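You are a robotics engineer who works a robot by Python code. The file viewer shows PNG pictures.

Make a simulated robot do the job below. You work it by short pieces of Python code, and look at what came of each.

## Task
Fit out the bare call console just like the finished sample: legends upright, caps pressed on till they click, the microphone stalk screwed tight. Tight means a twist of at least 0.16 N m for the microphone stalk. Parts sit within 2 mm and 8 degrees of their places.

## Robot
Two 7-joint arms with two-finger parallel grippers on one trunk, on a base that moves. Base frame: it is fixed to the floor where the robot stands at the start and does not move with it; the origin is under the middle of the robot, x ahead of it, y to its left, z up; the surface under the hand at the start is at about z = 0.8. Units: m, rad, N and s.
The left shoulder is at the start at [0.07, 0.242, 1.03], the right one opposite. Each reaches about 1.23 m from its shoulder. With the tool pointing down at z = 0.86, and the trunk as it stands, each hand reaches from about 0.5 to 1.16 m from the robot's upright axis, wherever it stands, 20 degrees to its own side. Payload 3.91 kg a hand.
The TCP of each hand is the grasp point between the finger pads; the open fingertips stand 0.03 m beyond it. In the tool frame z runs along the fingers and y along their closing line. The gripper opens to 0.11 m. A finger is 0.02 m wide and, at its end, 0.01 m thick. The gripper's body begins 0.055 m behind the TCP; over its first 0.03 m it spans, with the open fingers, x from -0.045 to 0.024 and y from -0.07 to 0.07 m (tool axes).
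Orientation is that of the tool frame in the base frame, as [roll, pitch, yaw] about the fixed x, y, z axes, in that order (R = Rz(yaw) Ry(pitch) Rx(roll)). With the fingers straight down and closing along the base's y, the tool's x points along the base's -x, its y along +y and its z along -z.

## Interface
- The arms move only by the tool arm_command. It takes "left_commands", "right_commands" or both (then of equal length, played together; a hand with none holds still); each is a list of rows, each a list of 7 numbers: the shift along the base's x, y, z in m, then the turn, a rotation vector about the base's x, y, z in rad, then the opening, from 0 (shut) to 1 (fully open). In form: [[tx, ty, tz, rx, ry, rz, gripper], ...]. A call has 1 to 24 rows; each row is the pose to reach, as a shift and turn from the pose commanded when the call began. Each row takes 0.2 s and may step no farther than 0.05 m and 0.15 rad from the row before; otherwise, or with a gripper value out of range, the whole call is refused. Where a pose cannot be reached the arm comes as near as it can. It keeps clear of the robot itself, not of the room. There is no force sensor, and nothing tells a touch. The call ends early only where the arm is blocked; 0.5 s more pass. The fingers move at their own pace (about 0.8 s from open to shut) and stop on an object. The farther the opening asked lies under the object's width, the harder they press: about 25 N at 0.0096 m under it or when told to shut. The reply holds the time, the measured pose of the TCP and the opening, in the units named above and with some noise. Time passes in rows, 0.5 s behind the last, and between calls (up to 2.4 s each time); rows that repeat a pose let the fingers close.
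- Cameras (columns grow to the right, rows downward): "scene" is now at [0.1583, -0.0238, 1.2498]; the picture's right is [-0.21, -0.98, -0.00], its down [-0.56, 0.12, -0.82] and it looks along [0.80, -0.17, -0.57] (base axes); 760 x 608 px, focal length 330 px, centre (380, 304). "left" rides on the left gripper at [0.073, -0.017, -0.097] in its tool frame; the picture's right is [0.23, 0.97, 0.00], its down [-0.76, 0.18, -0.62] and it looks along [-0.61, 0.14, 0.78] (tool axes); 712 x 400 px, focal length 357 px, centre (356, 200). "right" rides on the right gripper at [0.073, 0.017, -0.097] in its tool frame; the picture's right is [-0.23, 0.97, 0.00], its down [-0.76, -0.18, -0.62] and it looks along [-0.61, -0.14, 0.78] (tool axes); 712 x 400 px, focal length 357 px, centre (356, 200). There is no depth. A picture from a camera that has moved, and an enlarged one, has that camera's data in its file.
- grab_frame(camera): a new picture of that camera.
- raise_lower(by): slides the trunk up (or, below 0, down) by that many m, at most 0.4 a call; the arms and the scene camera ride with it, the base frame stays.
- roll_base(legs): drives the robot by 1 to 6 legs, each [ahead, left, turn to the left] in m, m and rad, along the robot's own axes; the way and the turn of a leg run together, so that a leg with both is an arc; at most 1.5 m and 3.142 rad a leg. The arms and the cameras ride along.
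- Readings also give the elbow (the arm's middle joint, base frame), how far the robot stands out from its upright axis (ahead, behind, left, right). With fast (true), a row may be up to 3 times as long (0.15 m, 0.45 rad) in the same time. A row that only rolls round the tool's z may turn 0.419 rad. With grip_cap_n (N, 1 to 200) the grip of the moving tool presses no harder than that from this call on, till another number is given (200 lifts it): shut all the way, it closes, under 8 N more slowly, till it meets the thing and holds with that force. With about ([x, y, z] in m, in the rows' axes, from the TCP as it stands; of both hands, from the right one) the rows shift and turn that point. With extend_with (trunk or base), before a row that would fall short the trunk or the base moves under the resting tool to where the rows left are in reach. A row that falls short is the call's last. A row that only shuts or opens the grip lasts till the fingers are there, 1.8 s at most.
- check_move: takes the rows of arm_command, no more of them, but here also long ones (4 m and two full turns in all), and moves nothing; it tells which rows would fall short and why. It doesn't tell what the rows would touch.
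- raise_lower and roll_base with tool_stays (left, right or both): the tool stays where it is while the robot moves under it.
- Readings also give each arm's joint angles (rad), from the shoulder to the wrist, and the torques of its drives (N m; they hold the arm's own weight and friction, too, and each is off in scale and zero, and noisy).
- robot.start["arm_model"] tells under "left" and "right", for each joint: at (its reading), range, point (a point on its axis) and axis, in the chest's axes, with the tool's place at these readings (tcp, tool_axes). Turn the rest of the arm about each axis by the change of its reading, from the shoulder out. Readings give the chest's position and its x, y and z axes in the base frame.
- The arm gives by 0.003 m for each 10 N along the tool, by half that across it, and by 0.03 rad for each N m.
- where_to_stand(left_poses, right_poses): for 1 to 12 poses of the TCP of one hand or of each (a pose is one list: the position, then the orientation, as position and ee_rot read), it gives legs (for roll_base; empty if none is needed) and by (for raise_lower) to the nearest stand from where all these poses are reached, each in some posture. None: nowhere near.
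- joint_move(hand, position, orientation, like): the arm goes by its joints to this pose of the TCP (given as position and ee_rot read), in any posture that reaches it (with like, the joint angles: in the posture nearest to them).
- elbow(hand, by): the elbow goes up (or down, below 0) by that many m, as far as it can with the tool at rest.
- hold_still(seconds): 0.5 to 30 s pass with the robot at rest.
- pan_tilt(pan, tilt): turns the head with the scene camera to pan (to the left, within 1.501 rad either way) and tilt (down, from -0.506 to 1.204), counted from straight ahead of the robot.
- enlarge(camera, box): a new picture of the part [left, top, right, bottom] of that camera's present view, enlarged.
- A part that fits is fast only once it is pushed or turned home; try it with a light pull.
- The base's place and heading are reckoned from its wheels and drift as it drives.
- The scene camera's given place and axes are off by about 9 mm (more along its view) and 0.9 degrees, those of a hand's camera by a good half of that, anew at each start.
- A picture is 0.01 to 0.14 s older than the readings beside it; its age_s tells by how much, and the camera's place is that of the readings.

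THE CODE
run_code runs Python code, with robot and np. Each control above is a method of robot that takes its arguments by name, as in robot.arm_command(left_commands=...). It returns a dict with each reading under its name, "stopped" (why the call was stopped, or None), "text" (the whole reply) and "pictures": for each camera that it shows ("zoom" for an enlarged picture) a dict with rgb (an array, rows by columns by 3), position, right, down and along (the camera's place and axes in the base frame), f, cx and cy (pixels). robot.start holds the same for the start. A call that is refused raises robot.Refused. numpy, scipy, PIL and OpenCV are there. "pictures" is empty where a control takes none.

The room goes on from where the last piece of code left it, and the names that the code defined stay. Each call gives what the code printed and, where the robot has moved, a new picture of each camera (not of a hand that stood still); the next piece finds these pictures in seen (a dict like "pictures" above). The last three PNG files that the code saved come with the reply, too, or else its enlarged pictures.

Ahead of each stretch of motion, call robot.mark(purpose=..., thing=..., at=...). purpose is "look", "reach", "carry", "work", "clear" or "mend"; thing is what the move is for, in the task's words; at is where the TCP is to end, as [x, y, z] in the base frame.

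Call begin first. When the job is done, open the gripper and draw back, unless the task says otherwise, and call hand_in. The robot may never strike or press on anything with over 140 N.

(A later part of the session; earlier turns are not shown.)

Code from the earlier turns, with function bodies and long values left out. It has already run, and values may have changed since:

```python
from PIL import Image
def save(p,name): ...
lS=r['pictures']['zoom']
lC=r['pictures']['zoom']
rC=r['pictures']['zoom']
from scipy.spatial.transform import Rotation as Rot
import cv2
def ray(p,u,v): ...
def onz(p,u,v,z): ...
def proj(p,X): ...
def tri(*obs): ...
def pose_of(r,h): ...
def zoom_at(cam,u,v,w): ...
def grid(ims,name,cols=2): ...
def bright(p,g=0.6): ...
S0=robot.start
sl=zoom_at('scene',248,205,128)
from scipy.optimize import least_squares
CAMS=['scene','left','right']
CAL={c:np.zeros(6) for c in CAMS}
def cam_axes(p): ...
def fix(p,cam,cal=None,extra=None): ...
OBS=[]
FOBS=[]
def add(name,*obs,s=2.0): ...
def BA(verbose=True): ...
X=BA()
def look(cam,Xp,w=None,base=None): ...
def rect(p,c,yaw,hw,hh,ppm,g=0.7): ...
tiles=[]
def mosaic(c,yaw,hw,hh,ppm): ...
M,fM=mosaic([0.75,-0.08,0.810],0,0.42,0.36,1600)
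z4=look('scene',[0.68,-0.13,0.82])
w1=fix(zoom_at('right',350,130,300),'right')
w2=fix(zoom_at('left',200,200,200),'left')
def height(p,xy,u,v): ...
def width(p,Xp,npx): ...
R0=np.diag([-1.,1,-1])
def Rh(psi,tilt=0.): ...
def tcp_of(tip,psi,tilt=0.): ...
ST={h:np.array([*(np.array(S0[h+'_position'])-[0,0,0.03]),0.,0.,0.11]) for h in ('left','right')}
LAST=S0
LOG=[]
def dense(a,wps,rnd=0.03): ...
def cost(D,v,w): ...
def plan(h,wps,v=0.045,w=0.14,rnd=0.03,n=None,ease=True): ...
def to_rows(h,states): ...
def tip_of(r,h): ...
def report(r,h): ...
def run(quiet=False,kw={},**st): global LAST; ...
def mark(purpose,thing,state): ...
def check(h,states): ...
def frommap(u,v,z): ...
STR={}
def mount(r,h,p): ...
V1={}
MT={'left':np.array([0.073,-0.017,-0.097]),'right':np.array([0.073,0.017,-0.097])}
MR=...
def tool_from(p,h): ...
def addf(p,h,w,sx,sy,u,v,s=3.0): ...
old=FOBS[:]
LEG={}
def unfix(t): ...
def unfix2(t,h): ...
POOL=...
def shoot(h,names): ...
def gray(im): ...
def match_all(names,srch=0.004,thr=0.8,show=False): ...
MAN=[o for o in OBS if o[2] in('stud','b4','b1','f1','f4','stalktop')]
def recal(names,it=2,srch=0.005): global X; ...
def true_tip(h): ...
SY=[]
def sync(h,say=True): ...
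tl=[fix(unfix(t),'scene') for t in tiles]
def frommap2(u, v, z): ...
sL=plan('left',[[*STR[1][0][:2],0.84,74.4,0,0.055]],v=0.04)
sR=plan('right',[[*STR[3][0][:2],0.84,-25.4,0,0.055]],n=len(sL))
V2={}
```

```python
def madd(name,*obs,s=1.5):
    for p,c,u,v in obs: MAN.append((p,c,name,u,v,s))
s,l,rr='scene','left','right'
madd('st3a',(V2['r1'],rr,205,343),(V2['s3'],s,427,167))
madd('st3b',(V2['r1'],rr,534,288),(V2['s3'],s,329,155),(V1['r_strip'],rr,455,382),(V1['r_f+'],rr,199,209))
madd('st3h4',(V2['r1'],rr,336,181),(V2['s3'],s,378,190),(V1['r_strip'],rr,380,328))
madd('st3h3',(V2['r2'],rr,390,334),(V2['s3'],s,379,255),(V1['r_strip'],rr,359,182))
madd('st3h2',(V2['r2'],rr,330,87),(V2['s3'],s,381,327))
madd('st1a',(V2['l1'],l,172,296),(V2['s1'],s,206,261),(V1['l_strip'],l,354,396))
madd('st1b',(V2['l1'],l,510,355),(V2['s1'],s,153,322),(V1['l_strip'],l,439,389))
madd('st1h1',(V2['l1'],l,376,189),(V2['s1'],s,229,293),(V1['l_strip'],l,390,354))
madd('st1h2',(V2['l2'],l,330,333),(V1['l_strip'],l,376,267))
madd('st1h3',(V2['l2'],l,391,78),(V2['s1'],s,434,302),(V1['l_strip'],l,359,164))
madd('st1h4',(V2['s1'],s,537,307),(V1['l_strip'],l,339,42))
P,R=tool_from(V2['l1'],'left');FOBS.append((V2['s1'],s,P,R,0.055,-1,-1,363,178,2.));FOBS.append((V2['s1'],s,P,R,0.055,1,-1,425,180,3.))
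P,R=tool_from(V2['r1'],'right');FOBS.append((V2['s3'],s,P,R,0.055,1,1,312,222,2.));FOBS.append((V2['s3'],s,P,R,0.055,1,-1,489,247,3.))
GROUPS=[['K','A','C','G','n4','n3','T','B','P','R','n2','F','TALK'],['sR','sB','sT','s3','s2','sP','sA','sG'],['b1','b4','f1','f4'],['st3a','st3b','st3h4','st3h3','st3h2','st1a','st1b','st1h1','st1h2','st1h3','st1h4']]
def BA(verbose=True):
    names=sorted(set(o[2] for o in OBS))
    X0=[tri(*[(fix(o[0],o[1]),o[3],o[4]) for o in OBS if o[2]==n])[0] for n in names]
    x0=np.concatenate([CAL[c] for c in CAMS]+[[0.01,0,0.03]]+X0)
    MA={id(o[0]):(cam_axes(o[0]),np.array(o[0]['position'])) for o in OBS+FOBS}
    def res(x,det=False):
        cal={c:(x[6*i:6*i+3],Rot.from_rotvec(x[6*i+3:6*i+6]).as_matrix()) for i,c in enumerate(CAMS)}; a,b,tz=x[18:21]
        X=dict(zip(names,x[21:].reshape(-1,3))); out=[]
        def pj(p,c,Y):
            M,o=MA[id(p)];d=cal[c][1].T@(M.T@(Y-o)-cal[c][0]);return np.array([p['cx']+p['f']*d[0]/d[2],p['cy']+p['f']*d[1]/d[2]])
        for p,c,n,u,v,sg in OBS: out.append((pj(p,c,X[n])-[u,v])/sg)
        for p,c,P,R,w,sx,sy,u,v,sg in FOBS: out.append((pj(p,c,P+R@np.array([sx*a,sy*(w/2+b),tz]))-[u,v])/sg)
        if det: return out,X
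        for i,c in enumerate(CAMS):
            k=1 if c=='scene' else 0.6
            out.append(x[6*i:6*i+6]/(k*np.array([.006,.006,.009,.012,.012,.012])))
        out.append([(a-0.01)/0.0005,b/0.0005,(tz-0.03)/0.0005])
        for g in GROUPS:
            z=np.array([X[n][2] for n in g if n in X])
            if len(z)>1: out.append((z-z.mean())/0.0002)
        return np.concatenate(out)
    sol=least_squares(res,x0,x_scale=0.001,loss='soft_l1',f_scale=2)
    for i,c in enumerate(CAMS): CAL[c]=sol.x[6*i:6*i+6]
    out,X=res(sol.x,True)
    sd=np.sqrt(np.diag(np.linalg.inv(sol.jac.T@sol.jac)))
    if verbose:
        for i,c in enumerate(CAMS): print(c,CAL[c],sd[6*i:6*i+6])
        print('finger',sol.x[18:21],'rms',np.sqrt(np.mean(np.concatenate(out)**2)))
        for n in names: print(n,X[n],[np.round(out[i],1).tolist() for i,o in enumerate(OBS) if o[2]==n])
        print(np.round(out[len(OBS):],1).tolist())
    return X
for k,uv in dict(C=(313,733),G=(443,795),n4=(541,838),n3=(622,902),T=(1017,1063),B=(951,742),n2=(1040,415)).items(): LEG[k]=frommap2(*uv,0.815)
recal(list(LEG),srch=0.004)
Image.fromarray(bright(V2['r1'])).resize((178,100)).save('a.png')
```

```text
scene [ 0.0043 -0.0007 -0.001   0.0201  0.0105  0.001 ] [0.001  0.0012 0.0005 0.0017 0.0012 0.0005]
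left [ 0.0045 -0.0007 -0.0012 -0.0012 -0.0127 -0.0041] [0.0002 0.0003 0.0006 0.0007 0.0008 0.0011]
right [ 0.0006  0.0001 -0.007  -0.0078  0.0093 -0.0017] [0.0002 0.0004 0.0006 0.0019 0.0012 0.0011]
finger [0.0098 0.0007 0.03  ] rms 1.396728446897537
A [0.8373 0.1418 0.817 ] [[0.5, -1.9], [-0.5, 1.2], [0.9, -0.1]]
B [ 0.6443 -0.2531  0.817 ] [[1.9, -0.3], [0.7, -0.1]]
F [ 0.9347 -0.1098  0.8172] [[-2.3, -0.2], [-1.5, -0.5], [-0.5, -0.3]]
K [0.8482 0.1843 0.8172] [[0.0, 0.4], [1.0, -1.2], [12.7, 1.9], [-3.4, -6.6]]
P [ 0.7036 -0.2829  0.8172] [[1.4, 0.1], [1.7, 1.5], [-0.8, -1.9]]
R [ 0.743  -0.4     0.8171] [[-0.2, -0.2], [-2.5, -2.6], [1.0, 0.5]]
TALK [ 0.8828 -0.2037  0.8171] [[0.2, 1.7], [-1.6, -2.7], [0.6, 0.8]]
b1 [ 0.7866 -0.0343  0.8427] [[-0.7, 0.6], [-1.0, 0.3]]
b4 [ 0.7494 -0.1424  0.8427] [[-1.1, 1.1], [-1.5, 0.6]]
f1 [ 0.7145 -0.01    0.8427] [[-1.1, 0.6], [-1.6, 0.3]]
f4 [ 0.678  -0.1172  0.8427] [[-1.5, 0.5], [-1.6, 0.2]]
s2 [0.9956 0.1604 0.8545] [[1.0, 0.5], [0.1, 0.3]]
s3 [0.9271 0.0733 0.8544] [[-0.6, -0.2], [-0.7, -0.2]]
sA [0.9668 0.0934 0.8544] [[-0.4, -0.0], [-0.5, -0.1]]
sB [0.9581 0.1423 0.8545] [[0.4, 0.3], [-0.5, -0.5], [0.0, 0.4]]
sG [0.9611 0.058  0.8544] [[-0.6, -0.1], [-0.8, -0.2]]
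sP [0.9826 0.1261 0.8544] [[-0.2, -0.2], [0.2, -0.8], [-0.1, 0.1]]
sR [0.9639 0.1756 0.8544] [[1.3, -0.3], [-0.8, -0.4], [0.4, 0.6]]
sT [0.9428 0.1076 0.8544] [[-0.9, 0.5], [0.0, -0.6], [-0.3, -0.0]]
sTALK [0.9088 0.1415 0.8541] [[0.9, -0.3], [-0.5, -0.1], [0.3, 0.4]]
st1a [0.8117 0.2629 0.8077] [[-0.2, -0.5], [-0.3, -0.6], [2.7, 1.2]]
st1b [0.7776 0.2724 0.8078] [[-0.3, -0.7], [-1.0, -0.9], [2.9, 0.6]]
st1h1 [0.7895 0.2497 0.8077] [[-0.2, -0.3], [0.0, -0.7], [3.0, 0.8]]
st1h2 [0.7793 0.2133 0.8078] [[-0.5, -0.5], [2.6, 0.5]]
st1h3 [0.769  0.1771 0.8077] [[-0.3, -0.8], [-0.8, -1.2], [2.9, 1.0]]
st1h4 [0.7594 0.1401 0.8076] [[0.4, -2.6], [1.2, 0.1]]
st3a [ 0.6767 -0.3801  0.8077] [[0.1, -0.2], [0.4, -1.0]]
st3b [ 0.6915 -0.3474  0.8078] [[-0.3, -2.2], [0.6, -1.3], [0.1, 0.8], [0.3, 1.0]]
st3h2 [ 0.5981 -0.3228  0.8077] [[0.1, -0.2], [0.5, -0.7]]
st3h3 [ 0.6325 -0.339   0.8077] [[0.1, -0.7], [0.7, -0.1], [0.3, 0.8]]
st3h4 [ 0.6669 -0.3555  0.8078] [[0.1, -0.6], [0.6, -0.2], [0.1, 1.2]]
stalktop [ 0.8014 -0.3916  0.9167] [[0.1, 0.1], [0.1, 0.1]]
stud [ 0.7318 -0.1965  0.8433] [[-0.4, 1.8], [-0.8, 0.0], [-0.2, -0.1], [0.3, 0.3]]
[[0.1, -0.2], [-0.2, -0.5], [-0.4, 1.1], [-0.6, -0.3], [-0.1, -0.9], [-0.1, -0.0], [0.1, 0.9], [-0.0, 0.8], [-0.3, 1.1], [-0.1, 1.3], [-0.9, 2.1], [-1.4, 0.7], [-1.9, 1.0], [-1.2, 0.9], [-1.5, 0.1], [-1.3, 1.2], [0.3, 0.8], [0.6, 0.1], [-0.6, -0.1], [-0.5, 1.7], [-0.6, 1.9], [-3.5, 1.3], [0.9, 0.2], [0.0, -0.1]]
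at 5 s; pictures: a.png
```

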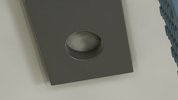

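```python
def pkey(p,c): return (c,)+tuple(np.round(p['position'],4))
PE={}
def BA(verbose=True,st=0.0005,sr=0.001,full=False):
    names=sorted(set(o[2] for o in OBS))
    keys=sorted(set(pkey(o[0],o[1]) for o in OBS))
    X0=[tri(*[(fix(o[0],o[1]),o[3],o[4]) for o in OBS if o[2]==n])[0] for n in names]
    nk=len(keys)
    x0=np.concatenate([CAL[c] for c in CAMS]+[[0.01,0,0.03]]+[np.zeros(6*nk)]+X0)
    M=np.array([cam_axes(o[0]) for o in OBS]);O=np.array([o[0]['position'] for o in OBS]);I=np.array([[o[0]['f'],o[0]['cx'],o[0]['cy']] for o in OBS])
    ci=np.array([CAMS.index(o[1]) for o in OBS]);ki=np.array([keys.index(pkey(o[0],o[1])) for o in OBS]);ni=np.array([names.index(o[2]) for o in OBS])
    UV=np.array([[o[3],o[4]] for o in OBS]);SG=np.array([o[5] for o in OBS])[:,None]
    FO=[o for o in FOBS]
    fM_=np.array([cam_axes(o[0]) for o in FO]);fO=np.array([o[0]['position'] for o in FO]);fI=np.array([[o[0]['f'],o[0]['cx'],o[0]['cy']] for o in FO]);fc=np.array([CAMS.index(o[1]) for o in FO])
    fP=np.array([o[2] for o in FO]);fR=np.array([o[3] for o in FO]);fW=np.array([o[4:7] for o in FO]);fUV=np.array([o[7:9] for o in FO]);fS=np.array([o[9]*(2 if o[1]=='scene' else 1) for o in FO])[:,None]
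    def res(x,det=False):
        c=x[:18].reshape(3,6);cR=Rot.from_rotvec(c[:,3:]).as_matrix();a,b,tz=x[18:21]
        e=x[21:21+6*nk].reshape(nk,6);eR=Rot.from_rotvec(e[:,3:]).as_matrix();Xs=x[21+6*nk:].reshape(-1,3)
        d=np.einsum('nji,nj->ni',eR[ki],Xs[ni]-O-e[ki,:3]);d=np.einsum('nji,nj->ni',M,d);d=np.einsum('nji,nj->ni',cR[ci],d-c[ci,:3])
        r1=(I[:,1:]+I[:,:1]*d[:,:2]/d[:,2:]-UV)/SG
        Y=fP+np.einsum('nij,nj->ni',fR,np.stack([fW[:,1]*a,fW[:,2]*(fW[:,0]/2+b),np.full(len(fW),tz)],1))
        d=np.einsum('nji,nj->ni',fM_,Y-fO);d=np.einsum('nji,nj->ni',cR[fc],d-c[fc,:3])
        r2=(fI[:,1:]+fI[:,:1]*d[:,:2]/d[:,2:]-fUV)/fS
        X=dict(zip(names,Xs))
        if det: return r1,r2,X,e
        out=[r1.ravel(),r2.ravel(),(c/(np.array([1,.6,.6])[:,None]*np.array([.006,.006,.009,.012,.012,.012]))).ravel(),[(a-0.01)/0.0005,b/0.0005,(tz-0.03)/0.0003],(e/np.array([st]*3+[sr]*3)).ravel()]
        for g in GROUPS:
            z=np.array([X[n][2] for n in g if n in X])
            if len(z)>1: out.append((z-z.mean())/0.0002)
        return np.concatenate(out)
    sol=least_squares(res,x0,x_scale=0.001,loss='soft_l1',f_scale=2)
    for i,c in enumerate(CAMS): CAL[c]=sol.x[6*i:6*i+6]
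    r1,r2,X,e=res(sol.x,True)
    PE.clear();PE.update(zip(keys,e))
    sd=np.sqrt(np.diag(np.linalg.inv(sol.jac.T@sol.jac)))
    if verbose:
        for i,c in enumerate(CAMS): print(c,CAL[c],sd[6*i:6*i+6])
        print('finger',sol.x[18:21],'rms',np.sqrt(np.mean(r1**2)),np.sqrt(np.mean(r2**2)),'cost',sol.cost)
        for k,v in PE.items(): print(k[0],np.array(k[1:]),np.round(v*1e3,2))
        print('worst',[(OBS[i][2],OBS[i][1],np.round(r1[i],1).tolist()) for i in np.argsort(-np.abs(r1).max(1))[:4]])
        print({n:np.round(X[n],4).tolist() for n in names if full or n in('K','P','sR','b1','st1a','st3a','stud')})
    return X
OBS[:]=MAN+match_all(list(LEG),0.004,thr=0.9)
print(len(OBS))
for st_,sr_ in ((1e-5,1e-5),(0.0007,1e-5),(1e-5,0.002),(0.0007,0.001)):
    print('---',st_,sr_);X=BA(True,st_,sr_)
Image.new('RGB',(8,8)).save('a.png')
```

```text
87
--- 1e-05 1e-05
scene [ 0.004  -0.0018 -0.001   0.0197  0.0111  0.0019] [0.0013 0.0014 0.0005 0.002  0.0016 0.0006]
left [ 0.0048 -0.0007 -0.0022 -0.002  -0.0144 -0.0038] [0.0002 0.0002 0.0005 0.0008 0.0008 0.0012]
right [ 0.0004  0.0003 -0.0079 -0.0079  0.01   -0.0005] [0.0002 0.0004 0.0006 0.002  0.0013 0.0012]
finger [0.0098 0.001  0.03  ] rms 1.435009914121047 0.8265053303895034 cost 119.9943521161374
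left [0.5656 0.041  1.2049] [-0. -0. -0. -0.  0. -0.]
left [0.7175 0.0997 1.075 ] [-0.  0.  0.  0.  0.  0.]
left [0.7708 0.1222 0.966 ] [ 0. -0. -0. -0. -0. -0.]
right [ 0.5558 -0.2853  0.9672] [-0.  0. -0.  0.  0.  0.]
right [ 0.5606 -0.2998  1.0552] [ 0. -0.  0. -0. -0.  0.]
right [ 0.6125 -0.4383  1.1469] [-0. -0. -0. -0.  0. -0.]
scene [ 0.1581 -0.022   1.2519] [ 0. -0.  0. -0. -0. -0.]
scene [ 0.1583 -0.0238  1.2498] [-0.  0. -0.  0.  0.  0.]
worst [('K', 'left', [12.8, 2.1]), ('K', 'left', [-3.7, -6.2]), ('R', 'right', [-2.1, -3.1]), ('TALK', 'right', [-1.6, -2.9])]
{'K': [0.8478, 0.1837, 0.8185], 'P': [0.703, -0.283, 0.8184], 'b1': [0.7859, -0.0347, 0.8443], 'sR': [0.9639, 0.1746, 0.8556], 'st1a': [0.8116, 0.2621, 0.809], 'st3a': [0.676, -0.3795, 0.809], 'stud': [0.7312, -0.1965, 0.8448]}
--- 0.0007 1e-05
scene [ 0.0028 -0.0009 -0.0006  0.0182  0.0118  0.0016] [0.0013 0.0013 0.0008 0.002  0.0017 0.0008]
left [ 0.0042 -0.0002 -0.0014  0.0018 -0.0108 -0.0023] [0.0003 0.0004 0.0006 0.002  0.002  0.0014]
right [ 0.0008  0.0015 -0.0068  0.0007  0.0068 -0.0007] [0.0003 0.0006 0.0007 0.0033 0.002  0.0014]
finger [0.0097 0.0008 0.03  ] rms 0.3854971437183724 0.550736726503611 cost 31.373933998093918
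left [0.5656 0.041  1.2049] [ 0.04 -0.3   0.35 -0.    0.    0.  ]
left [0.7175 0.0997 1.075 ] [-0.99  0.69  0.81  0.    0.   -0.  ]
left [0.7708 0.1222 0.966 ] [ 0.49 -1.06 -0.12 -0.   -0.   -0.  ]
right [ 0.5558 -0.2853  0.9672] [-0.26  0.86 -1.04  0.    0.    0.  ]
right [ 0.5606 -0.2998  1.0552] [ 0.61  0.43  0.06  0.   -0.   -0.  ]
right [ 0.6125 -0.4383  1.1469] [ 0.14 -0.55  0.1  -0.    0.   -0.  ]
scene [ 0.1581 -0.022   1.2519] [-0.06 -0.19  0.02  0.   -0.   -0.  ]
scene [ 0.1583 -0.0238  1.2498] [-0.08  0.08 -0.26 -0.    0.    0.  ]
worst [('K', 'left', [1.3, 1.5]), ('K', 'scene', [1.4, -0.4]), ('st1b', 'scene', [-1.1, 0.1]), ('stud', 'left', [-0.4, 1.1])]
{'K': [0.8496, 0.1849, 0.8149], 'P': [0.7043, -0.2827, 0.8149], 'b1': [0.7858, -0.034, 0.8419], 'sR': [0.9663, 0.1766, 0.8516], 'st1a': [0.8126, 0.2636, 0.8056], 'st3a': [0.6764, -0.3796, 0.8056], 'stud': [0.7317, -0.1963, 0.8431]}
--- 1e-05 0.002
scene [ 0.0029 -0.0009 -0.0012  0.0181  0.0115  0.001 ] [0.0013 0.0014 0.0007 0.0023 0.0019 0.0012]
left [ 0.0043 -0.0002 -0.0018  0.0011 -0.0115 -0.0016] [0.0004 0.0004 0.0006 0.0025 0.0025 0.0016]
right [ 0.0011  0.0014 -0.0068  0.0006  0.0052 -0.0016] [0.0004 0.0006 0.0007 0.0034 0.0023 0.0016]
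finger [0.0098 0.0008 0.03  ] rms 0.4348376319560147 0.5611796633458634 cost 37.71297630407051
left [0.5656 0.041  1.2049] [ 0.   -0.    0.   -1.29  0.15  1.73]
left [0.7175 0.0997 1.075 ] [-0.    0.    0.    3.61  1.68  1.92]
left [0.7708 0.1222 0.966 ] [ 0.   -0.   -0.   -3.05 -1.25 -3.39]
right [ 0.5558 -0.2853  0.9672] [-0.    0.   -0.    2.36  3.83  1.58]
right [ 0.5606 -0.2998  1.0552] [ 0.    0.   -0.    1.15 -2.18  0.09]
right [ 0.6125 -0.4383  1.1469] [-0.   -0.    0.   -0.78 -1.05 -0.33]
scene [ 0.1581 -0.022   1.2519] [-0.   -0.    0.    0.48 -0.64 -1.23]
scene [ 0.1583 -0.0238  1.2498] [ 0.    0.   -0.    0.32  0.33 -0.29]
worst [('K', 'left', [2.0, 1.4]), ('K', 'scene', [1.6, -0.5]), ('R', 'right', [-1.4, 0.0]), ('f1', 'left', [-1.0, 0.2])]
{'K': [0.8497, 0.1851, 0.8148], 'P': [0.7042, -0.283, 0.8149], 'b1': [0.7858, -0.034, 0.8419], 'sR': [0.9657, 0.1766, 0.8518], 'st1a': [0.8127, 0.2633, 0.8062], 'st3a': [0.6759, -0.3798, 0.8062], 'stud': [0.7318, -0.1964, 0.843]}
--- 0.0007 0.001
scene [ 0.0028 -0.0007 -0.0006  0.0185  0.0117  0.0013] [0.0014 0.0014 0.0008 0.0022 0.0019 0.001 ]
left [ 0.0042 -0.0002 -0.0013  0.0019 -0.0107 -0.002 ] [0.0004 0.0004 0.0006 0.0023 0.0023 0.0015]
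right [ 0.0009  0.0014 -0.0067  0.0006  0.0065 -0.0008] [0.0004 0.0006 0.0007 0.0035 0.0021 0.0015]
finger [0.0097 0.0008 0.03  ] rms 0.36782774631286613 0.5394028744613798 cost 30.05872864919862
left [0.5656 0.041  1.2049] [ 0.1  -0.32  0.35 -0.53  0.09  0.69]
left [0.7175 0.0997 1.075 ] [-0.93  0.62  0.73  0.42  0.09  0.09]
left [0.7708 0.1222 0.966 ] [ 0.42 -0.98 -0.1  -0.25 -0.   -0.52]
right [ 0.5558 -0.2853  0.9672] [-0.22  0.76 -1.    0.22  0.34  0.22]
right [ 0.5606 -0.2998  1.0552] [ 0.54  0.35 -0.04  0.37 -0.42 -0.04]
right [ 0.6125 -0.4383  1.1469] [ 0.13 -0.47  0.19 -0.27 -0.04 -0.05]
scene [ 0.1581 -0.022   1.2519] [-0.1  -0.11  0.01  0.21 -0.05 -0.37]
scene [ 0.1583 -0.0238  1.2498] [-0.05  0.09 -0.23  0.07  0.21 -0.13]
worst [('K', 'left', [1.3, 1.4]), ('K', 'scene', [1.3, -0.4]), ('st1b', 'scene', [-1.1, 0.2]), ('stud', 'left', [-0.3, 1.0])]
{'K': [0.8496, 0.185, 0.8147], 'P': [0.7043, -0.2828, 0.8147], 'b1': [0.7859, -0.034, 0.8417], 'sR': [0.9661, 0.1766, 0.8515], 'st1a': [0.8126, 0.2635, 0.8056], 'st3a': [0.6763, -0.3796, 0.8056], 'stud': [0.7318, -0.1964, 0.843]}
at 5 s; pictures: a.png
```

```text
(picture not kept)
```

```python
for n in LEG:
    if n in X: LEG[n]=X[n]
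print({n:np.round(X[n],4).tolist() for n in X})
def fixe(p,c): return fix(p,c,extra=PE.get(pkey(p,c)))
def tip_e(p,h):
    P,R=tool_from(p,h);e=PE.get(pkey(p.get('raw',p),h),np.zeros(6));return P+0.03*R[:,2]+e[:3],R
q=fixe(V2['r1'],'right');zs=X['st3h4'][2]
a=onz(q,338,241,zs);print('strip bottom',height(q,a,334,207),'top',zs)
print('hole d',np.linalg.norm(onz(q,261,183,zs)-onz(q,410,177,zs)),np.linalg.norm(onz(q,338,241,zs)-onz(q,334,122,zs)),'width',np.linalg.norm(X['st3a']-X['st3b']),np.linalg.norm(X['st1a']-X['st1b']))
for h,(a,b,c),p in (('right',('st3h2','st3h3','st3h4'),V2['r1']),('left',('st1h3','st1h2','st1h1'),V2['l1'])):
    ctr=(X[a]+X[b])/2;d=X[c]-X[a];t,R=tip_e(p,h)
    print(h,'centre',ctr,'yaw',np.degrees(np.arctan2(d[1],d[0])),'pitch',np.linalg.norm(d)/2,'tip',t,'hand yaw',np.degrees(np.arctan2(-R[1,0],-R[0,0])))
q=fixe(unfix(z4),'scene')
print('collar',width(q,X['f4'],40),'heights',[height(q,X['f4'],u,v) for u,v in((348,273),(348,289),(348,300))])
q=fixe(lC,'left');print(width(q,X['f4'],40))
```

```text
{'A': [0.8384, 0.1426, 0.8147], 'B': [0.6448, -0.2528, 0.8147], 'F': [0.9357, -0.1095, 0.8147], 'K': [0.8496, 0.185, 0.8147], 'P': [0.7043, -0.2828, 0.8147], 'R': [0.7434, -0.4001, 0.8148], 'TALK': [0.8829, -0.2033, 0.8147], 'b1': [0.7859, -0.034, 0.8417], 'b4': [0.7488, -0.1421, 0.8417], 'f1': [0.714, -0.0096, 0.8417], 'f4': [0.6773, -0.117, 0.8417], 's2': [0.9976, 0.1613, 0.8515], 's3': [0.929, 0.0741, 0.8515], 'sA': [0.9687, 0.0941, 0.8515], 'sB': [0.9599, 0.1432, 0.8515], 'sG': [0.963, 0.0586, 0.8515], 'sP': [0.9851, 0.127, 0.8515], 'sR': [0.9661, 0.1766, 0.8515], 'sT': [0.9445, 0.1084, 0.8515], 'sTALK': [0.9102, 0.1422, 0.8516], 'st1a': [0.8126, 0.2635, 0.8056], 'st1b': [0.7782, 0.2732, 0.8057], 'st1h1': [0.7902, 0.2503, 0.8056], 'st1h2': [0.7798,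 0.2136, 0.8056], 'st1h3': [0.7694, 0.177, 0.8056], 'st1h4': [0.7588, 0.1408, 0.8056], 'st3a': [0.6763, -0.3796, 0.8056], 'st3b': [0.6917, -0.3471, 0.8056], 'st3h2': [0.598, -0.3223, 0.8056], 'st3h3': [0.6325, -0.3387, 0.8056], 'st3h4': [0.6669, -0.3551, 0.8056], 'stalktop': [0.8025, -0.3921, 0.9139], 'stud': [0.7318, -0.1964, 0.843]}
strip bottom 0.8000344753821873 top 0.8056268319595313
hole d 0.015186306464967516 0.015620927117606204 width 0.035952517568619446 0.03572682565261576
right centre [ 0.6153 -0.3305  0.8056] yaw -25.480457427742458 pitch 0.038152698846826746 tip [ 0.6146 -0.331   0.8393] hand yaw -25.081109706547807
left centre [0.7746 0.1953 0.8056] yaw 74.12076815073206 pitch 0.03809038797882768 tip [0.7744 0.1965 0.8391] hand yaw 74.39572100804864
collar 0.013674366468626945 heights [np.float64(0.8417103114360609), np.float64(0.8347708136625704), np.float64(0.8299533402478914)]
0.01633332467615368
at 5 s; pictures: none, as the robot has not moved
```

```python
ST['right'][:3]=[0.6146,-0.331,0.8393];ST['left'][:3]=[0.7744,0.1965,0.8391]
g=[0.6153,-0.3305,0.8016,-25.7,0,0.048]
mark('reach','black strip',g)
s=plan('right',[g],v=0.014)
c=s[-1].copy();c[5]=0.0
r=run(right=np.vstack([s,c]))
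```

```text
right tip [ 0.6139 -0.3295  0.7994] err mm [-1.4  1.  -2.2] rot err [0.0041 0.0025 0.003 ] w 0.0351 q [1.306, 1.173, -1.276, 2.192, -1.628, 1.665, -1.695] tq [26.39, 8.88, 15.05, 2.36, 0.51, 0.1, 0.44]
at 7 s; pictures: scene, right
```

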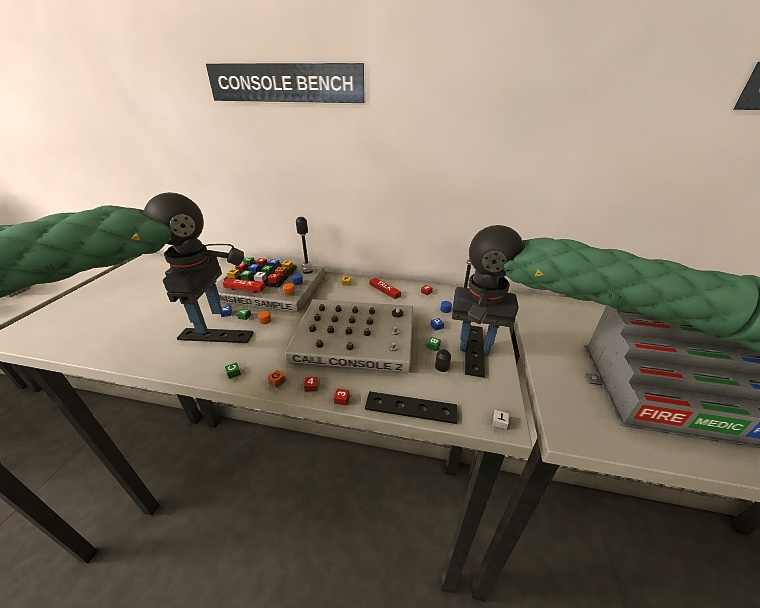

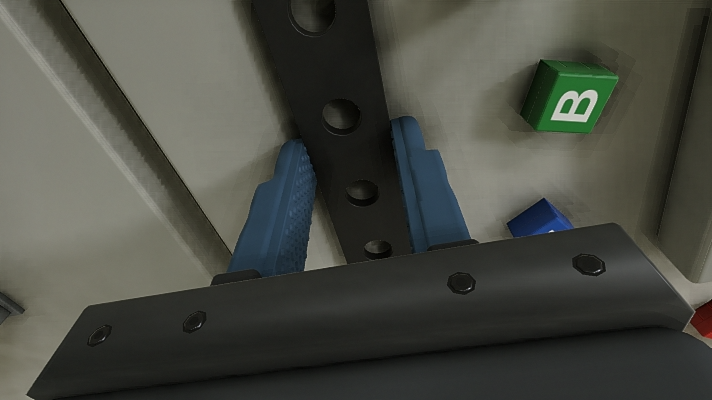

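```python
from scipy.ndimage import map_coordinates, gaussian_filter, gaussian_filter1d
from scipy.spatial import ConvexHull
def view(cam,pts,margin=12,wmin=120):
    "one enlarged calibrated picture that holds the 3D points"
    b=fix(robot.grab_frame(camera=cam)['pictures'][cam],cam)
    uv=proj(b,np.atleast_2d(pts));lo,hi=uv.min(0),uv.max(0);asp=608/760 if cam=='scene' else 400/712
    w=min(max(wmin if cam!='scene' else 128,hi[0]-lo[0]+2*margin,(hi[1]-lo[1]+2*margin)/asp),712)
    z=zoom_at(cam,*(lo+hi)/2,w);q=fix(z,cam);q['raw']=z;q['cam']=cam;return q
def sm(p):
    if 'sm' not in p: p['sm']=gaussian_filter(p['rgb'].astype(np.float32),(1,1,0))
    return p['sm']
def profiles(p,uv,nrm,k):
    t=np.arange(-k-5,k+6);tg=np.stack([-nrm[:,1],nrm[:,0]],1);acc=0
    for o in(-2,0,2):
        q=uv[:,None]+t[None,:,None]*nrm[:,None]+o*tg[:,None]-0.5
        acc=acc+np.stack([map_coordinates(sm(p)[...,c],[q[...,1],q[...,0]],order=1,mode='nearest') for c in range(3)],-1)
    return t,acc/3
def chroma(c): return (c+2)/np.linalg.norm(c+2,axis=-1,keepdims=True)
def find_edges(p,uv,nrm,k,like):
    t,pr=profiles(p,uv,nrm,k);g=np.linalg.norm(np.gradient(pr,axis=1),axis=-1)
    L=like(pr);w=np.zeros_like(g);w[:,4:-4]=np.clip(L[:,:-8]-L[:,8:],0,1);sc=g*w;sc[:,:5]=0;sc[:,-5:]=0
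    j=sc.argmax(1);i=np.arange(len(j));j=np.clip(j,1,len(t)-2)
    a,b,c=g[i,j-1],g[i,j],g[i,j+1];den=a-2*b+c;d=np.clip(np.where(den<-1e-6,0.5*(a-c)/np.minimum(den,-1e-6),0),-1,1)
    H,W=p['rgb'].shape[:2];e=uv+(t[j]+d)[:,None]*nrm
    ok=(sc[i,j]>1.0)&(w[i,j]>0.35)&(e[:,0]>4)&(e[:,0]<W-4)&(e[:,1]>4)&(e[:,1]<H-4)
    out=pr[i,np.minimum(j+5,len(t)-1)];ok&=~isfinger(out)
    return e,ok
def isfinger(c): return (c[...,2]>1.45*c[...,0]+2)&(c[...,1]>1.25*c[...,0])&(c[...,1]>0.66*c[...,2])&(c[...,1]<1.0*c[...,2])
def like_col(c0,tau=0.16):
    c0=chroma(np.array(c0,float));return lambda c: np.clip(1.5-np.linalg.norm(chroma(c)-c0,axis=-1)/tau,0,1)
def like_dark(lo=45,hi=75): return lambda c: np.clip((hi-c.mean(-1))/(hi-lo),0,1)*(~isfinger(c))
def hull_samples(p,V,step=5):
    uv=proj(p,V);hv=ConvexHull(uv).vertices;A=[];B=[];T=[];N=[];c=uv[hv].mean(0)
    for a,b in zip(hv,np.roll(hv,-1)):
        d=uv[b]-uv[a];l=np.linalg.norm(d);m=int(l/step+0.5)
        if m<1: continue
        n=np.array([d[1],-d[0]])/l
        if n@(uv[a]-c)<0:n=-n
        for t in (np.arange(m)+0.5)/m:A.append(a);B.append(b);T.append(t);N.append(n)
    return np.array(A),np.array(B),np.array(T)[:,None],np.array(N)
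def silfit(items,x0,sig,ks=(0.003,0.0012,0.0006,0.0004),draw=None):
    "items: (picture, verts(x), like, inward?, keep?)"
    x=np.array(x0,float);x0=x.copy();sig=np.array(sig,float)
    for km in ks:
        D=[]
        for it in items:
            p,vf,like=it[:3];sgn=-1 if len(it)>3 and it[3] else 1
            V=vf(x);A,B,T,N=hull_samples(p,V);uv0=proj(p,V);uv=uv0[A]*(1-T)+uv0[B]*T
            ppm=p['f']/((V.mean(0)-p['position'])@p['along'])
            e,ok=find_edges(p,uv,N*sgn,int(max(3,km*ppm)),like)
            if len(it)>4: ok&=it[4](V[A]*(1-T)+V[B]*T,N)
            D.append((p,vf,A[ok],B[ok],T[ok],N[ok],e[ok],ppm,len(ok)))
        def res(x,pr=True):
            o=[]
            for p,vf,A,B,T,N,e,ppm,_ in D:
                uv0=proj(p,vf(x));o.append(((uv0[A]*(1-T)+uv0[B]*T-e)*N).sum(1)/max(0.7,ppm*km/6))
            return np.concatenate(o+[(x-x0)/sig]) if pr else o
        sol=least_squares(res,x,x_scale=sig,loss='cauchy');x=sol.x
    o=res(x,False);q=[(int((np.abs(r)<2).sum()),d[-1]) for r,d in zip(o,D)]
    if draw is not None:
        ims={}
        for (p,vf,A,B,T,N,e,ppm,_),r in zip(D,o):
            im=ims.setdefault(id(p),bright(p,0.6).copy());uv=proj(p,vf(x));hv=ConvexHull(uv).vertices
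            cv2.polylines(im,[np.round((uv[hv]-0.5)*8).astype(np.int32)],True,(255,0,255),1,cv2.LINE_AA,3)
            for a,rr_ in zip(e,r): cv2.circle(im,(int(a[0]),int(a[1])),1,(0,255,0) if abs(rr_)<2 else (255,255,0),-1)
        draw+=list(ims.values())
    return x,q
def ring(r,z,n=32):
    a=np.arange(n)*2*np.pi/n;return np.stack([r*np.cos(a),r*np.sin(a),np.full(n,z)],1)
def Rz(deg): return Rot.from_euler('z',deg,degrees=True).as_matrix()
def hand_now(h):
    t,R=true_tip(h);return t,R@R0   # tip point and an upright frame: x away from the camera, z up
PITCH=0.038
def strip_in_hand(h,draw=None,x0=(0,0,0.0045,0,0,0.0076)):
    t,F=hand_now(h)
    def body(x,V): return t+(V@Rot.from_rotvec([0,x[4],x[3]]).as_matrix().T+x[:3])@F.T
    items=[]
    for k in(-1.5,-0.5,0.5):
        vf=lambda x,k=k: body(x,ring(x[5],0)+[k*PITCH,0,0]);p=view(h,vf(np.array(x0)),20)
        items.append((p,vf,like_rim(),True,lambda P,N:N[:,1]<0.25))
    return items,silfit(items,x0,[.003,.002,.003,.01,.01,.0003],draw=draw)
def like_rim():
    def f(c):
        l=c.mean(-1);lo=np.percentile(l,10,axis=1,keepdims=True);hi=np.percentile(l,90,axis=1,keepdims=True)
        return np.clip((hi-l)/(hi-lo+4),0,1)
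    return f
shoot('right',['B'])
hz=[view('right',hand_now('right')[0]+hand_now('right')[1]@np.array([k*PITCH,0,0.0045]),20) for k in(-1.5,-0.5,0.5,1.5)]
grid([bright(p,0.45) for p in hz],'a.png')
print(true_tip('right')[0])
```

```text
[ 0.6149 -0.3286  0.8015]
at 7 s; pictures: a.png
```

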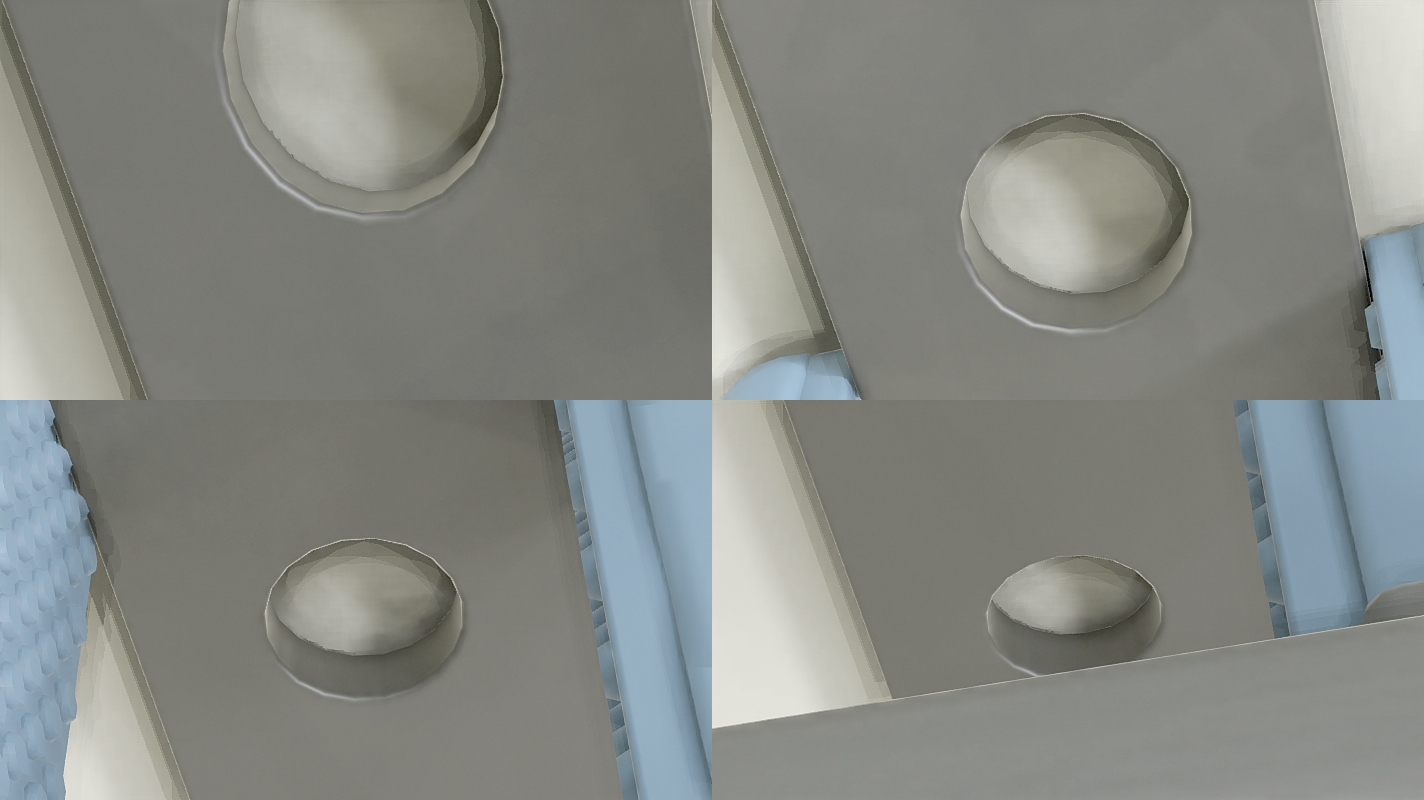

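```python
def fit_strip(h,rim,x0=(0,0,0.0045,0,0,0.0076)):
    t,F=hand_now(h)
    def res(x):
        Rb=F@Rot.from_rotvec([0,x[4],x[3]]).as_matrix();c=t+F@x[:3];o=[]
        for p,k,pts in rim:
            for u,v in pts:
                a,d=ray(p,u,v);a=Rb.T@(a-c);d=Rb.T@d;q=a-d*a[2]/d[2];o.append((np.hypot(q[0]-k*PITCH,q[1])-x[5])/0.0001)
        return np.concatenate([o,(x-x0)/np.array([.003,.003,.003,.02,.005,.0003])])
    s=least_squares(res,x0,x_scale=0.001);print('strip in hand',np.round(s.x*1e3,2),'res',np.round(s.fun[:-6],1));return s.x
IH=fit_strip('right',[(hz[0],-1.5,[(223,60),(504,68),(368,216)]),(hz[1],-0.5,[(250,220),(480,222),(361,113),(366,331)]),(hz[2],0.5,[(265,215),(463,214),(365,138),(363,299)]),(hz[3],1.5,[(275,217),(450,210),(365,155)])])
# console frame: origin at the middle of the 3x4 grid; a = away, b = to the left
CO=(X['b1']+X['b4']+X['f1']+X['f4'])/4;d=(X['b1']-X['b4']+X['f1']-X['f4']);CY=np.degrees(np.arctan2(d[1],d[0]))-90
print(CO,CY,np.linalg.norm(d)/6,np.linalg.norm(X['b1']+X['b4']-X['f1']-X['f4'])/4)
def con(a,b,z): return np.array([*(CO[:2]+Rz(CY)[:2,:2]@[a,b]),z])
psi=CY-90
tgt=con(0,0,0.868)-Rz(psi)@[IH[0],IH[1],0]
mark('carry','black strip',[*tgt[:2],0.831,psi,0,0])
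a=ST['right'].copy()
s=plan('right',[[*a[:2],0.885,a[3],0,0],[*tgt[:2],0.885,psi,0,0],[*tgt,psi,0,0]],rnd=0.045)
print(len(s));r=run(right=s)
```

```text
strip in hand [ 1.6   0.09  5.06  0.78 -3.82  7.66] res [-0.2 -0.3  0.  -1.  -0.7  0.9  0.4 -0.2 -0.7  0.7  1.4 -0.5 -0.3  0.4]
[ 0.7315 -0.0757  0.8417] -18.907709647045138 0.03796393238310806 0.0379228675524446
14
STOPPED stopped in row 8 (right hand): the arm was blocked; the commanded pose is now the measured one t: 9.1
left_position: [0.7737, 0.1974, 0.8689]
left_ee_rot: [3.141, 0.0, -1.846]
left_grip_width: 0.0554
left_joint angles: [1.616, 0.799, -1.567, 1.822, -1.538, 1.593, -0.822]
left_joint torques: [41.82, 0.24, 21.59, -1.11, -0.13, -0.05, 0.14]
left_elbow: [0.4735, 0.6052, 1.0517]
right_position: [0.6567, -0.2414, 0.9134]
right_ee_rot: [-3.137, 0.005, 2.172]
right_grip_width: 0.0347
right_joint angles: [1.433, 0.958, -1.246, 2.101, -1.541, 1.798, -1.038]
right_joint torques: [34.24, 2.36, 16.8, 0.87, 0.46, 0.37, 0.39]
right_elbow: [0.4077, -0.6639, 1.001]
right joints allow a turn about the tool's z of: [4.014, -1.92]
trunk travel left (down, up): [-0.477, 0.463]
robot x, y, heading: [-0.0015, 0.0005, 0.002]
stands out: [0.834, 0.27, 0.686, 0.753]
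chest position: [0.0093, -0.0004, 1.0318]
chest axes: [[1.0, 0.0002, -0.0089], [-0.0002, 1.0, 0.0002], [0.0089, -0.0002, 1.0]]
head pan, tilt: [-0.211, 0.595]
stopped in row 8 (right hand): the arm was blocked; the commanded pose is now the measured one
right tip [ 0.6567 -0.2416  0.8834] err mm [ -75.2 -167.5   15.4] rot err [-0.0058  0.004   0.9312] w 0.0347 q [1.433, 0.958, -1.246, 2.101, -1.541, 1.798, -1.038] tq [34.24, 2.36, 16.8, 0.87, 0.46, 0.37, 0.39]
Traceback (most recent call last):
  File "code22", line 21, in <module>
    print(len(s));r=run(right=s)
                    ~~~^^^^^^^^^
  File "code11", line 56, in run
    raise RuntimeError('stopped')
RuntimeError: stopped
at 9 s; pictures: scene, right
```

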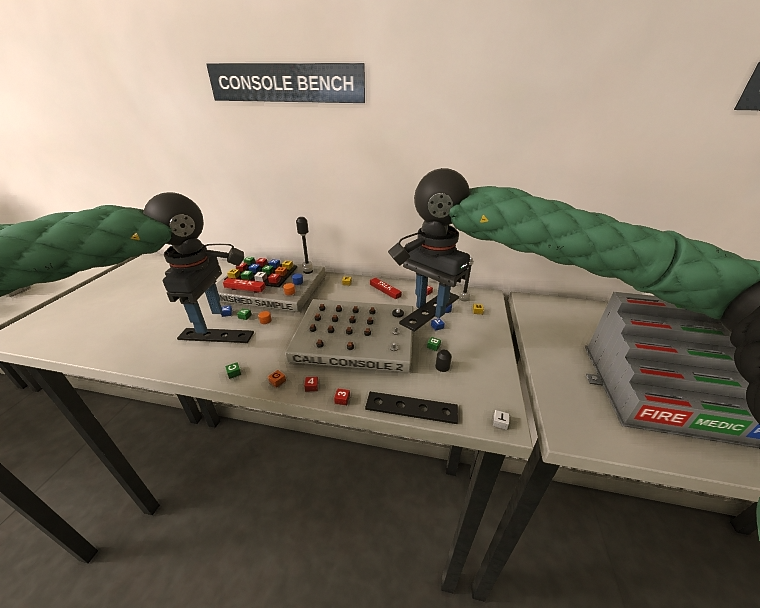

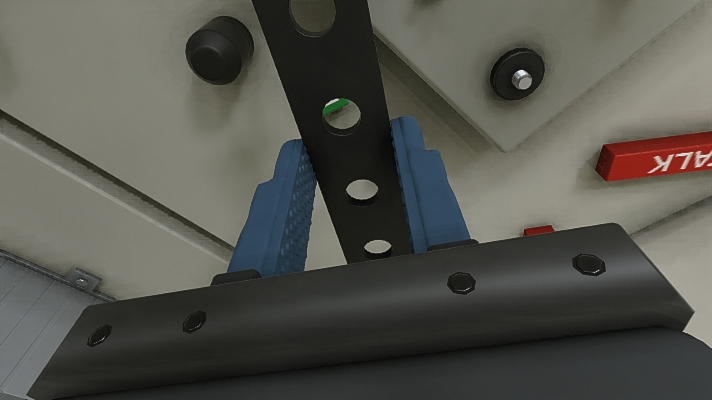

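```python
zb=fix(robot.enlarge(camera='scene',box=[520,240,760,432])['pictures']['zoom'],'scene')
s0=fix(S0['pictures']['scene'],'scene')
Image.fromarray(bright(zb)).save('a.png')
im=Image.fromarray(bright(S0['pictures']['scene'])).crop((560,260,760,460)).resize((800,800),Image.LANCZOS);im.save('b.png')
print(proj(zb,LAST['right_elbow']))
for L in LOG: print(L['right_elbow'],L['right_joint torques'])
```

```text
[840.1419 205.6752]
[0.319, -0.7252, 1.0195] [29.04, 3.79, 16.17, -0.36, 0.57, 0.44, 0.42]
[0.3106, -0.7277, 0.9918] [27.97, 7.71, 16.29, 1.08, 0.51, 0.4, 0.41]
[0.3058, -0.7266, 0.979] [26.39, 8.88, 15.05, 2.36, 0.51, 0.1, 0.44]
[0.4077, -0.6639, 1.001] [34.24, 2.36, 16.8, 0.87, 0.46, 0.37, 0.39]
at 9 s; pictures: a.png, b.png
```

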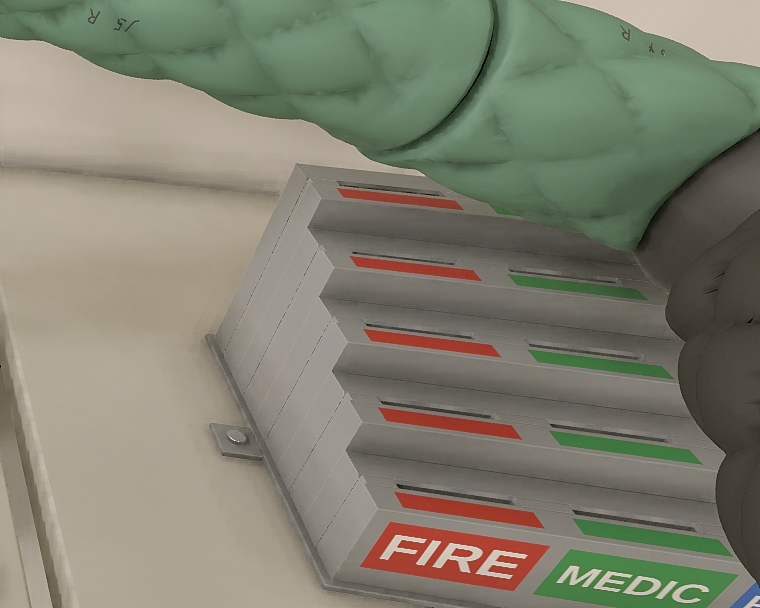

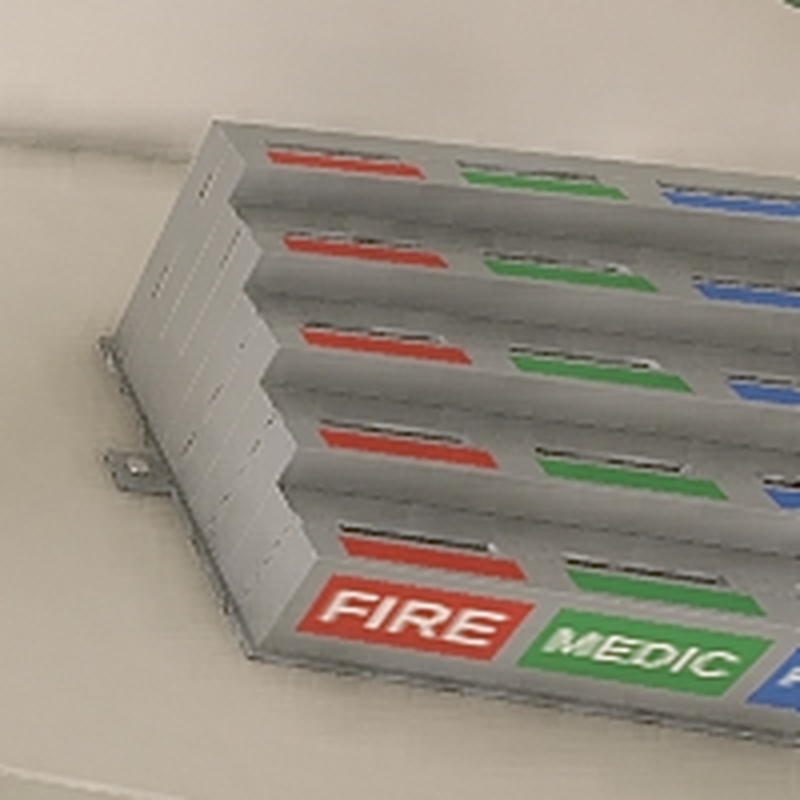

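```python
bl=onz(zb,215,338,0.803);fl=onz(zb,328,585,0.803)
print('back-left foot',bl,'top',height(zb,bl,297,164),'front-left foot',fl,'top',height(zb,fl,378,510))
print('front right along',onz(zb,470,608,0.803))
AM=robot.start['arm_model']
def fk(h,q,r):
    m=AM[h];pts=np.array(m['point']+[m['tcp']],float);ax=np.array(m['axis'],float);ax/=np.linalg.norm(ax,axis=1,keepdims=True);Rt=np.array(m['tool_axes'],float).T
    for i in range(7):
        Ri=Rot.from_rotvec(ax[i]*(q[i]-m['at'][i])).as_matrix();pts[i+1:]=(pts[i+1:]-pts[i])@Ri.T+pts[i];ax[i+1:]=ax[i+1:]@Ri.T;Rt=Ri@Rt
    C=np.array(r['chest axes']).T;return pts@C.T+np.array(r['chest position']),ax@C.T,C@Rt
pts,ax,Rt=fk('right',LAST['right_joint angles'],LAST);print(pts,LAST['right_position'])
full=fix(robot.grab_frame(camera='scene')['pictures']['scene'],'scene')
print(proj(full,pts[3:]))
```

```text
back-left foot [ 0.5723 -0.5638  0.803 ] top 0.9371314016721888 front-left foot [ 0.3966 -0.4807  0.803 ] top 0.8597542276735802
front right along [ 0.3702 -0.5389  0.803 ]
[[ 0.0699 -0.1537  1.0329]
 [ 0.07   -0.2404  1.0331]
 [ 0.1625 -0.3731  1.0206]
 [ 0.4083 -0.6626  0.9992]
 [ 0.5076 -0.5373  1.0356]
 [ 0.6475 -0.237   1.1098]
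 [ 0.6478 -0.2376  1.0548]
 [ 0.6486 -0.239   0.9198]] [0.6567, -0.2414, 0.9134]
[[783.1293 305.8872]
 [658.4694 259.9452]
 [443.5817 195.8032]
 [440.1021 229.3135]
 [432.9464 297.5209]]
at 9 s; pictures: none, as the robot has not moved
```

```python
robot.mark(purpose='mend',thing='black strip',at=LAST['right_position'])
r=robot.raise_lower(by=0.17,tool_stays='both');LAST=r;print(r['text'])
```

```text
t: 12.3
left_position: [0.7747, 0.1967, 0.8682]
left_ee_rot: [3.139, 0.0, -1.846]
left_grip_width: 0.0554
left_joint angles: [1.436, 0.784, -1.651, 1.791, -1.71, 1.417, -0.824]
left_joint torques: [42.73, 5.91, 21.42, 1.1, -0.13, 0.13, 0.29]
left_elbow: [0.4755, 0.596, 1.1446]
right_position: [0.6566, -0.24, 0.9115]
right_ee_rot: [-3.137, 0.003, 2.173]
right_grip_width: 0.0347
right_joint angles: [1.236, 0.969, -1.361, 2.096, -1.777, 1.607, -1.07]
right_joint torques: [34.77, 9.47, 17.3, 4.8, 0.57, 0.41, 0.37]
right_elbow: [0.3878, -0.6648, 1.097]
trunk travel left (down, up): [-0.647, 0.293]
robot x, y, heading: [-0.0015, 0.0005, 0.002]
stands out: [0.835, 0.27, 0.683, 0.754]
chest position: [0.0129, -0.001, 1.2029]
chest axes: [[1.0, 0.0, -0.0096], [0.0, 1.0, 0.0005], [0.0096, -0.0005, 1.0]]
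head pan, tilt: [-0.211, 0.595]
at 12 s; pictures: scene
```

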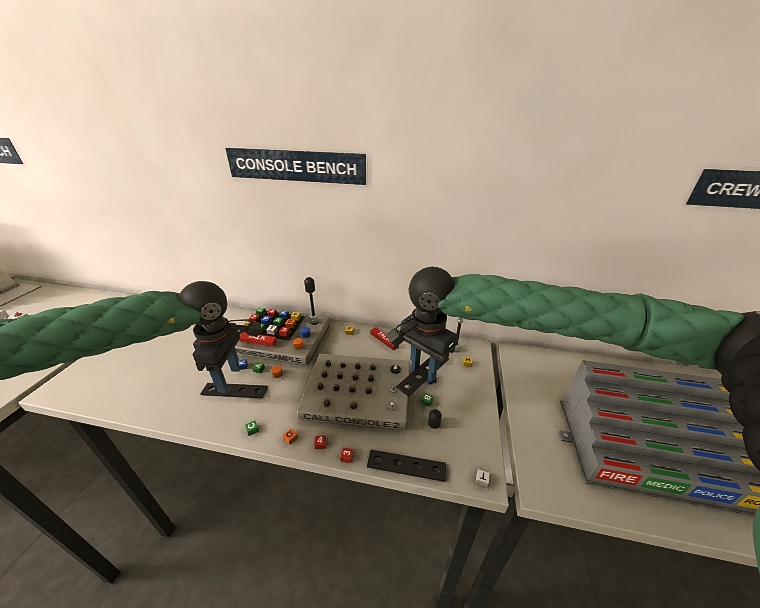

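```python
def shoot_scene(names):
    b=fix(robot.grab_frame(camera='scene')['pictures']['scene'],'scene');done=[]
    for n in names:
        u,v=proj(b,LEG[n])
        if any(abs(u-a)<52 and abs(v-c)<40 for a,c in done): continue
        done.append((u,v));POOL.append((zoom_at('scene',u,v,128),'scene'))
shoot_scene(LEG);shoot('right',LEG)
OBS[:]=MAN+match_all(list(LEG),0.004,thr=0.9);X=BA(True,0.0007,0.001)
for n in LEG:
    if n in X: LEG[n]=X[n]
sg=fix(zoom_at('scene',297,167,160),'scene')
a=Image.fromarray(bright(r1s:=robot.start['pictures']['scene'])).crop((290,50,370,114)).resize((760,608),Image.LANCZOS)
grid([bright(sg),np.array(a)],'a.png')
```

```text
scene [ 0.0025 -0.0014 -0.0004  0.0175  0.0121  0.0012] [0.0013 0.0012 0.0008 0.0018 0.0017 0.0009]
left [ 0.0042 -0.0001 -0.0014  0.0025 -0.011  -0.0016] [0.0004 0.0004 0.0006 0.0022 0.0021 0.0013]
right [ 0.0008  0.0015 -0.0067  0.0012  0.007  -0.0007] [0.0003 0.0005 0.0006 0.0029 0.0019 0.0014]
finger [0.0097 0.0008 0.03  ] rms 0.32244721168896623 0.540045574433789 cost 31.35487867646127
left [0.5656 0.041  1.2049] [ 0.18 -0.37  0.42 -0.5   0.07  0.65]
left [0.7175 0.0997 1.075 ] [-1.04  0.54  0.8   0.4   0.12 -0.02]
left [0.7708 0.1222 0.966 ] [ 0.27 -1.   -0.1  -0.25  0.03 -0.45]
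right [ 0.5558 -0.2853  0.9672] [-0.07  0.82 -0.79  0.28  0.3   0.1 ]
right [ 0.5569 -0.2821  0.9288] [-0.65 -0.51 -0.6  -0.14  0.24 -0.05]
right [ 0.5606 -0.2998  1.0552] [ 0.71  0.36  0.02  0.3  -0.43 -0.11]
right [ 0.6125 -0.4383  1.1469] [ 0.23 -0.36  0.16 -0.24 -0.09 -0.11]
right [ 0.6296 -0.1701  1.0099] [ 0.19  0.5   0.15  0.18 -0.16  0.26]
scene [ 0.1581 -0.022   1.2519] [ 0.03 -0.12  0.02  0.14 -0.17 -0.33]
scene [ 0.1583 -0.0238  1.2498] [ 0.17 -0.01 -0.1   0.05  0.19 -0.06]
scene [ 0.1606 -0.0214  1.4226] [-0.2   0.09  0.    0.05 -0.06 -0.1 ]
worst [('K', 'left', [1.3, 1.4]), ('stud', 'left', [-0.4, 1.2]), ('f1', 'left', [-1.0, 0.1]), ('st1b', 'scene', [-1.0, 0.2])]
{'K': [0.8487, 0.1843, 0.8151], 'P': [0.7037, -0.2825, 0.8151], 'b1': [0.7854, -0.0341, 0.8423], 'sR': [0.9649, 0.1762, 0.8517], 'st1a': [0.8124, 0.2631, 0.8059], 'st3a': [0.6763, -0.3795, 0.8059], 'stud': [0.7317, -0.1964, 0.8434]}
at 12 s; pictures: a.png
```

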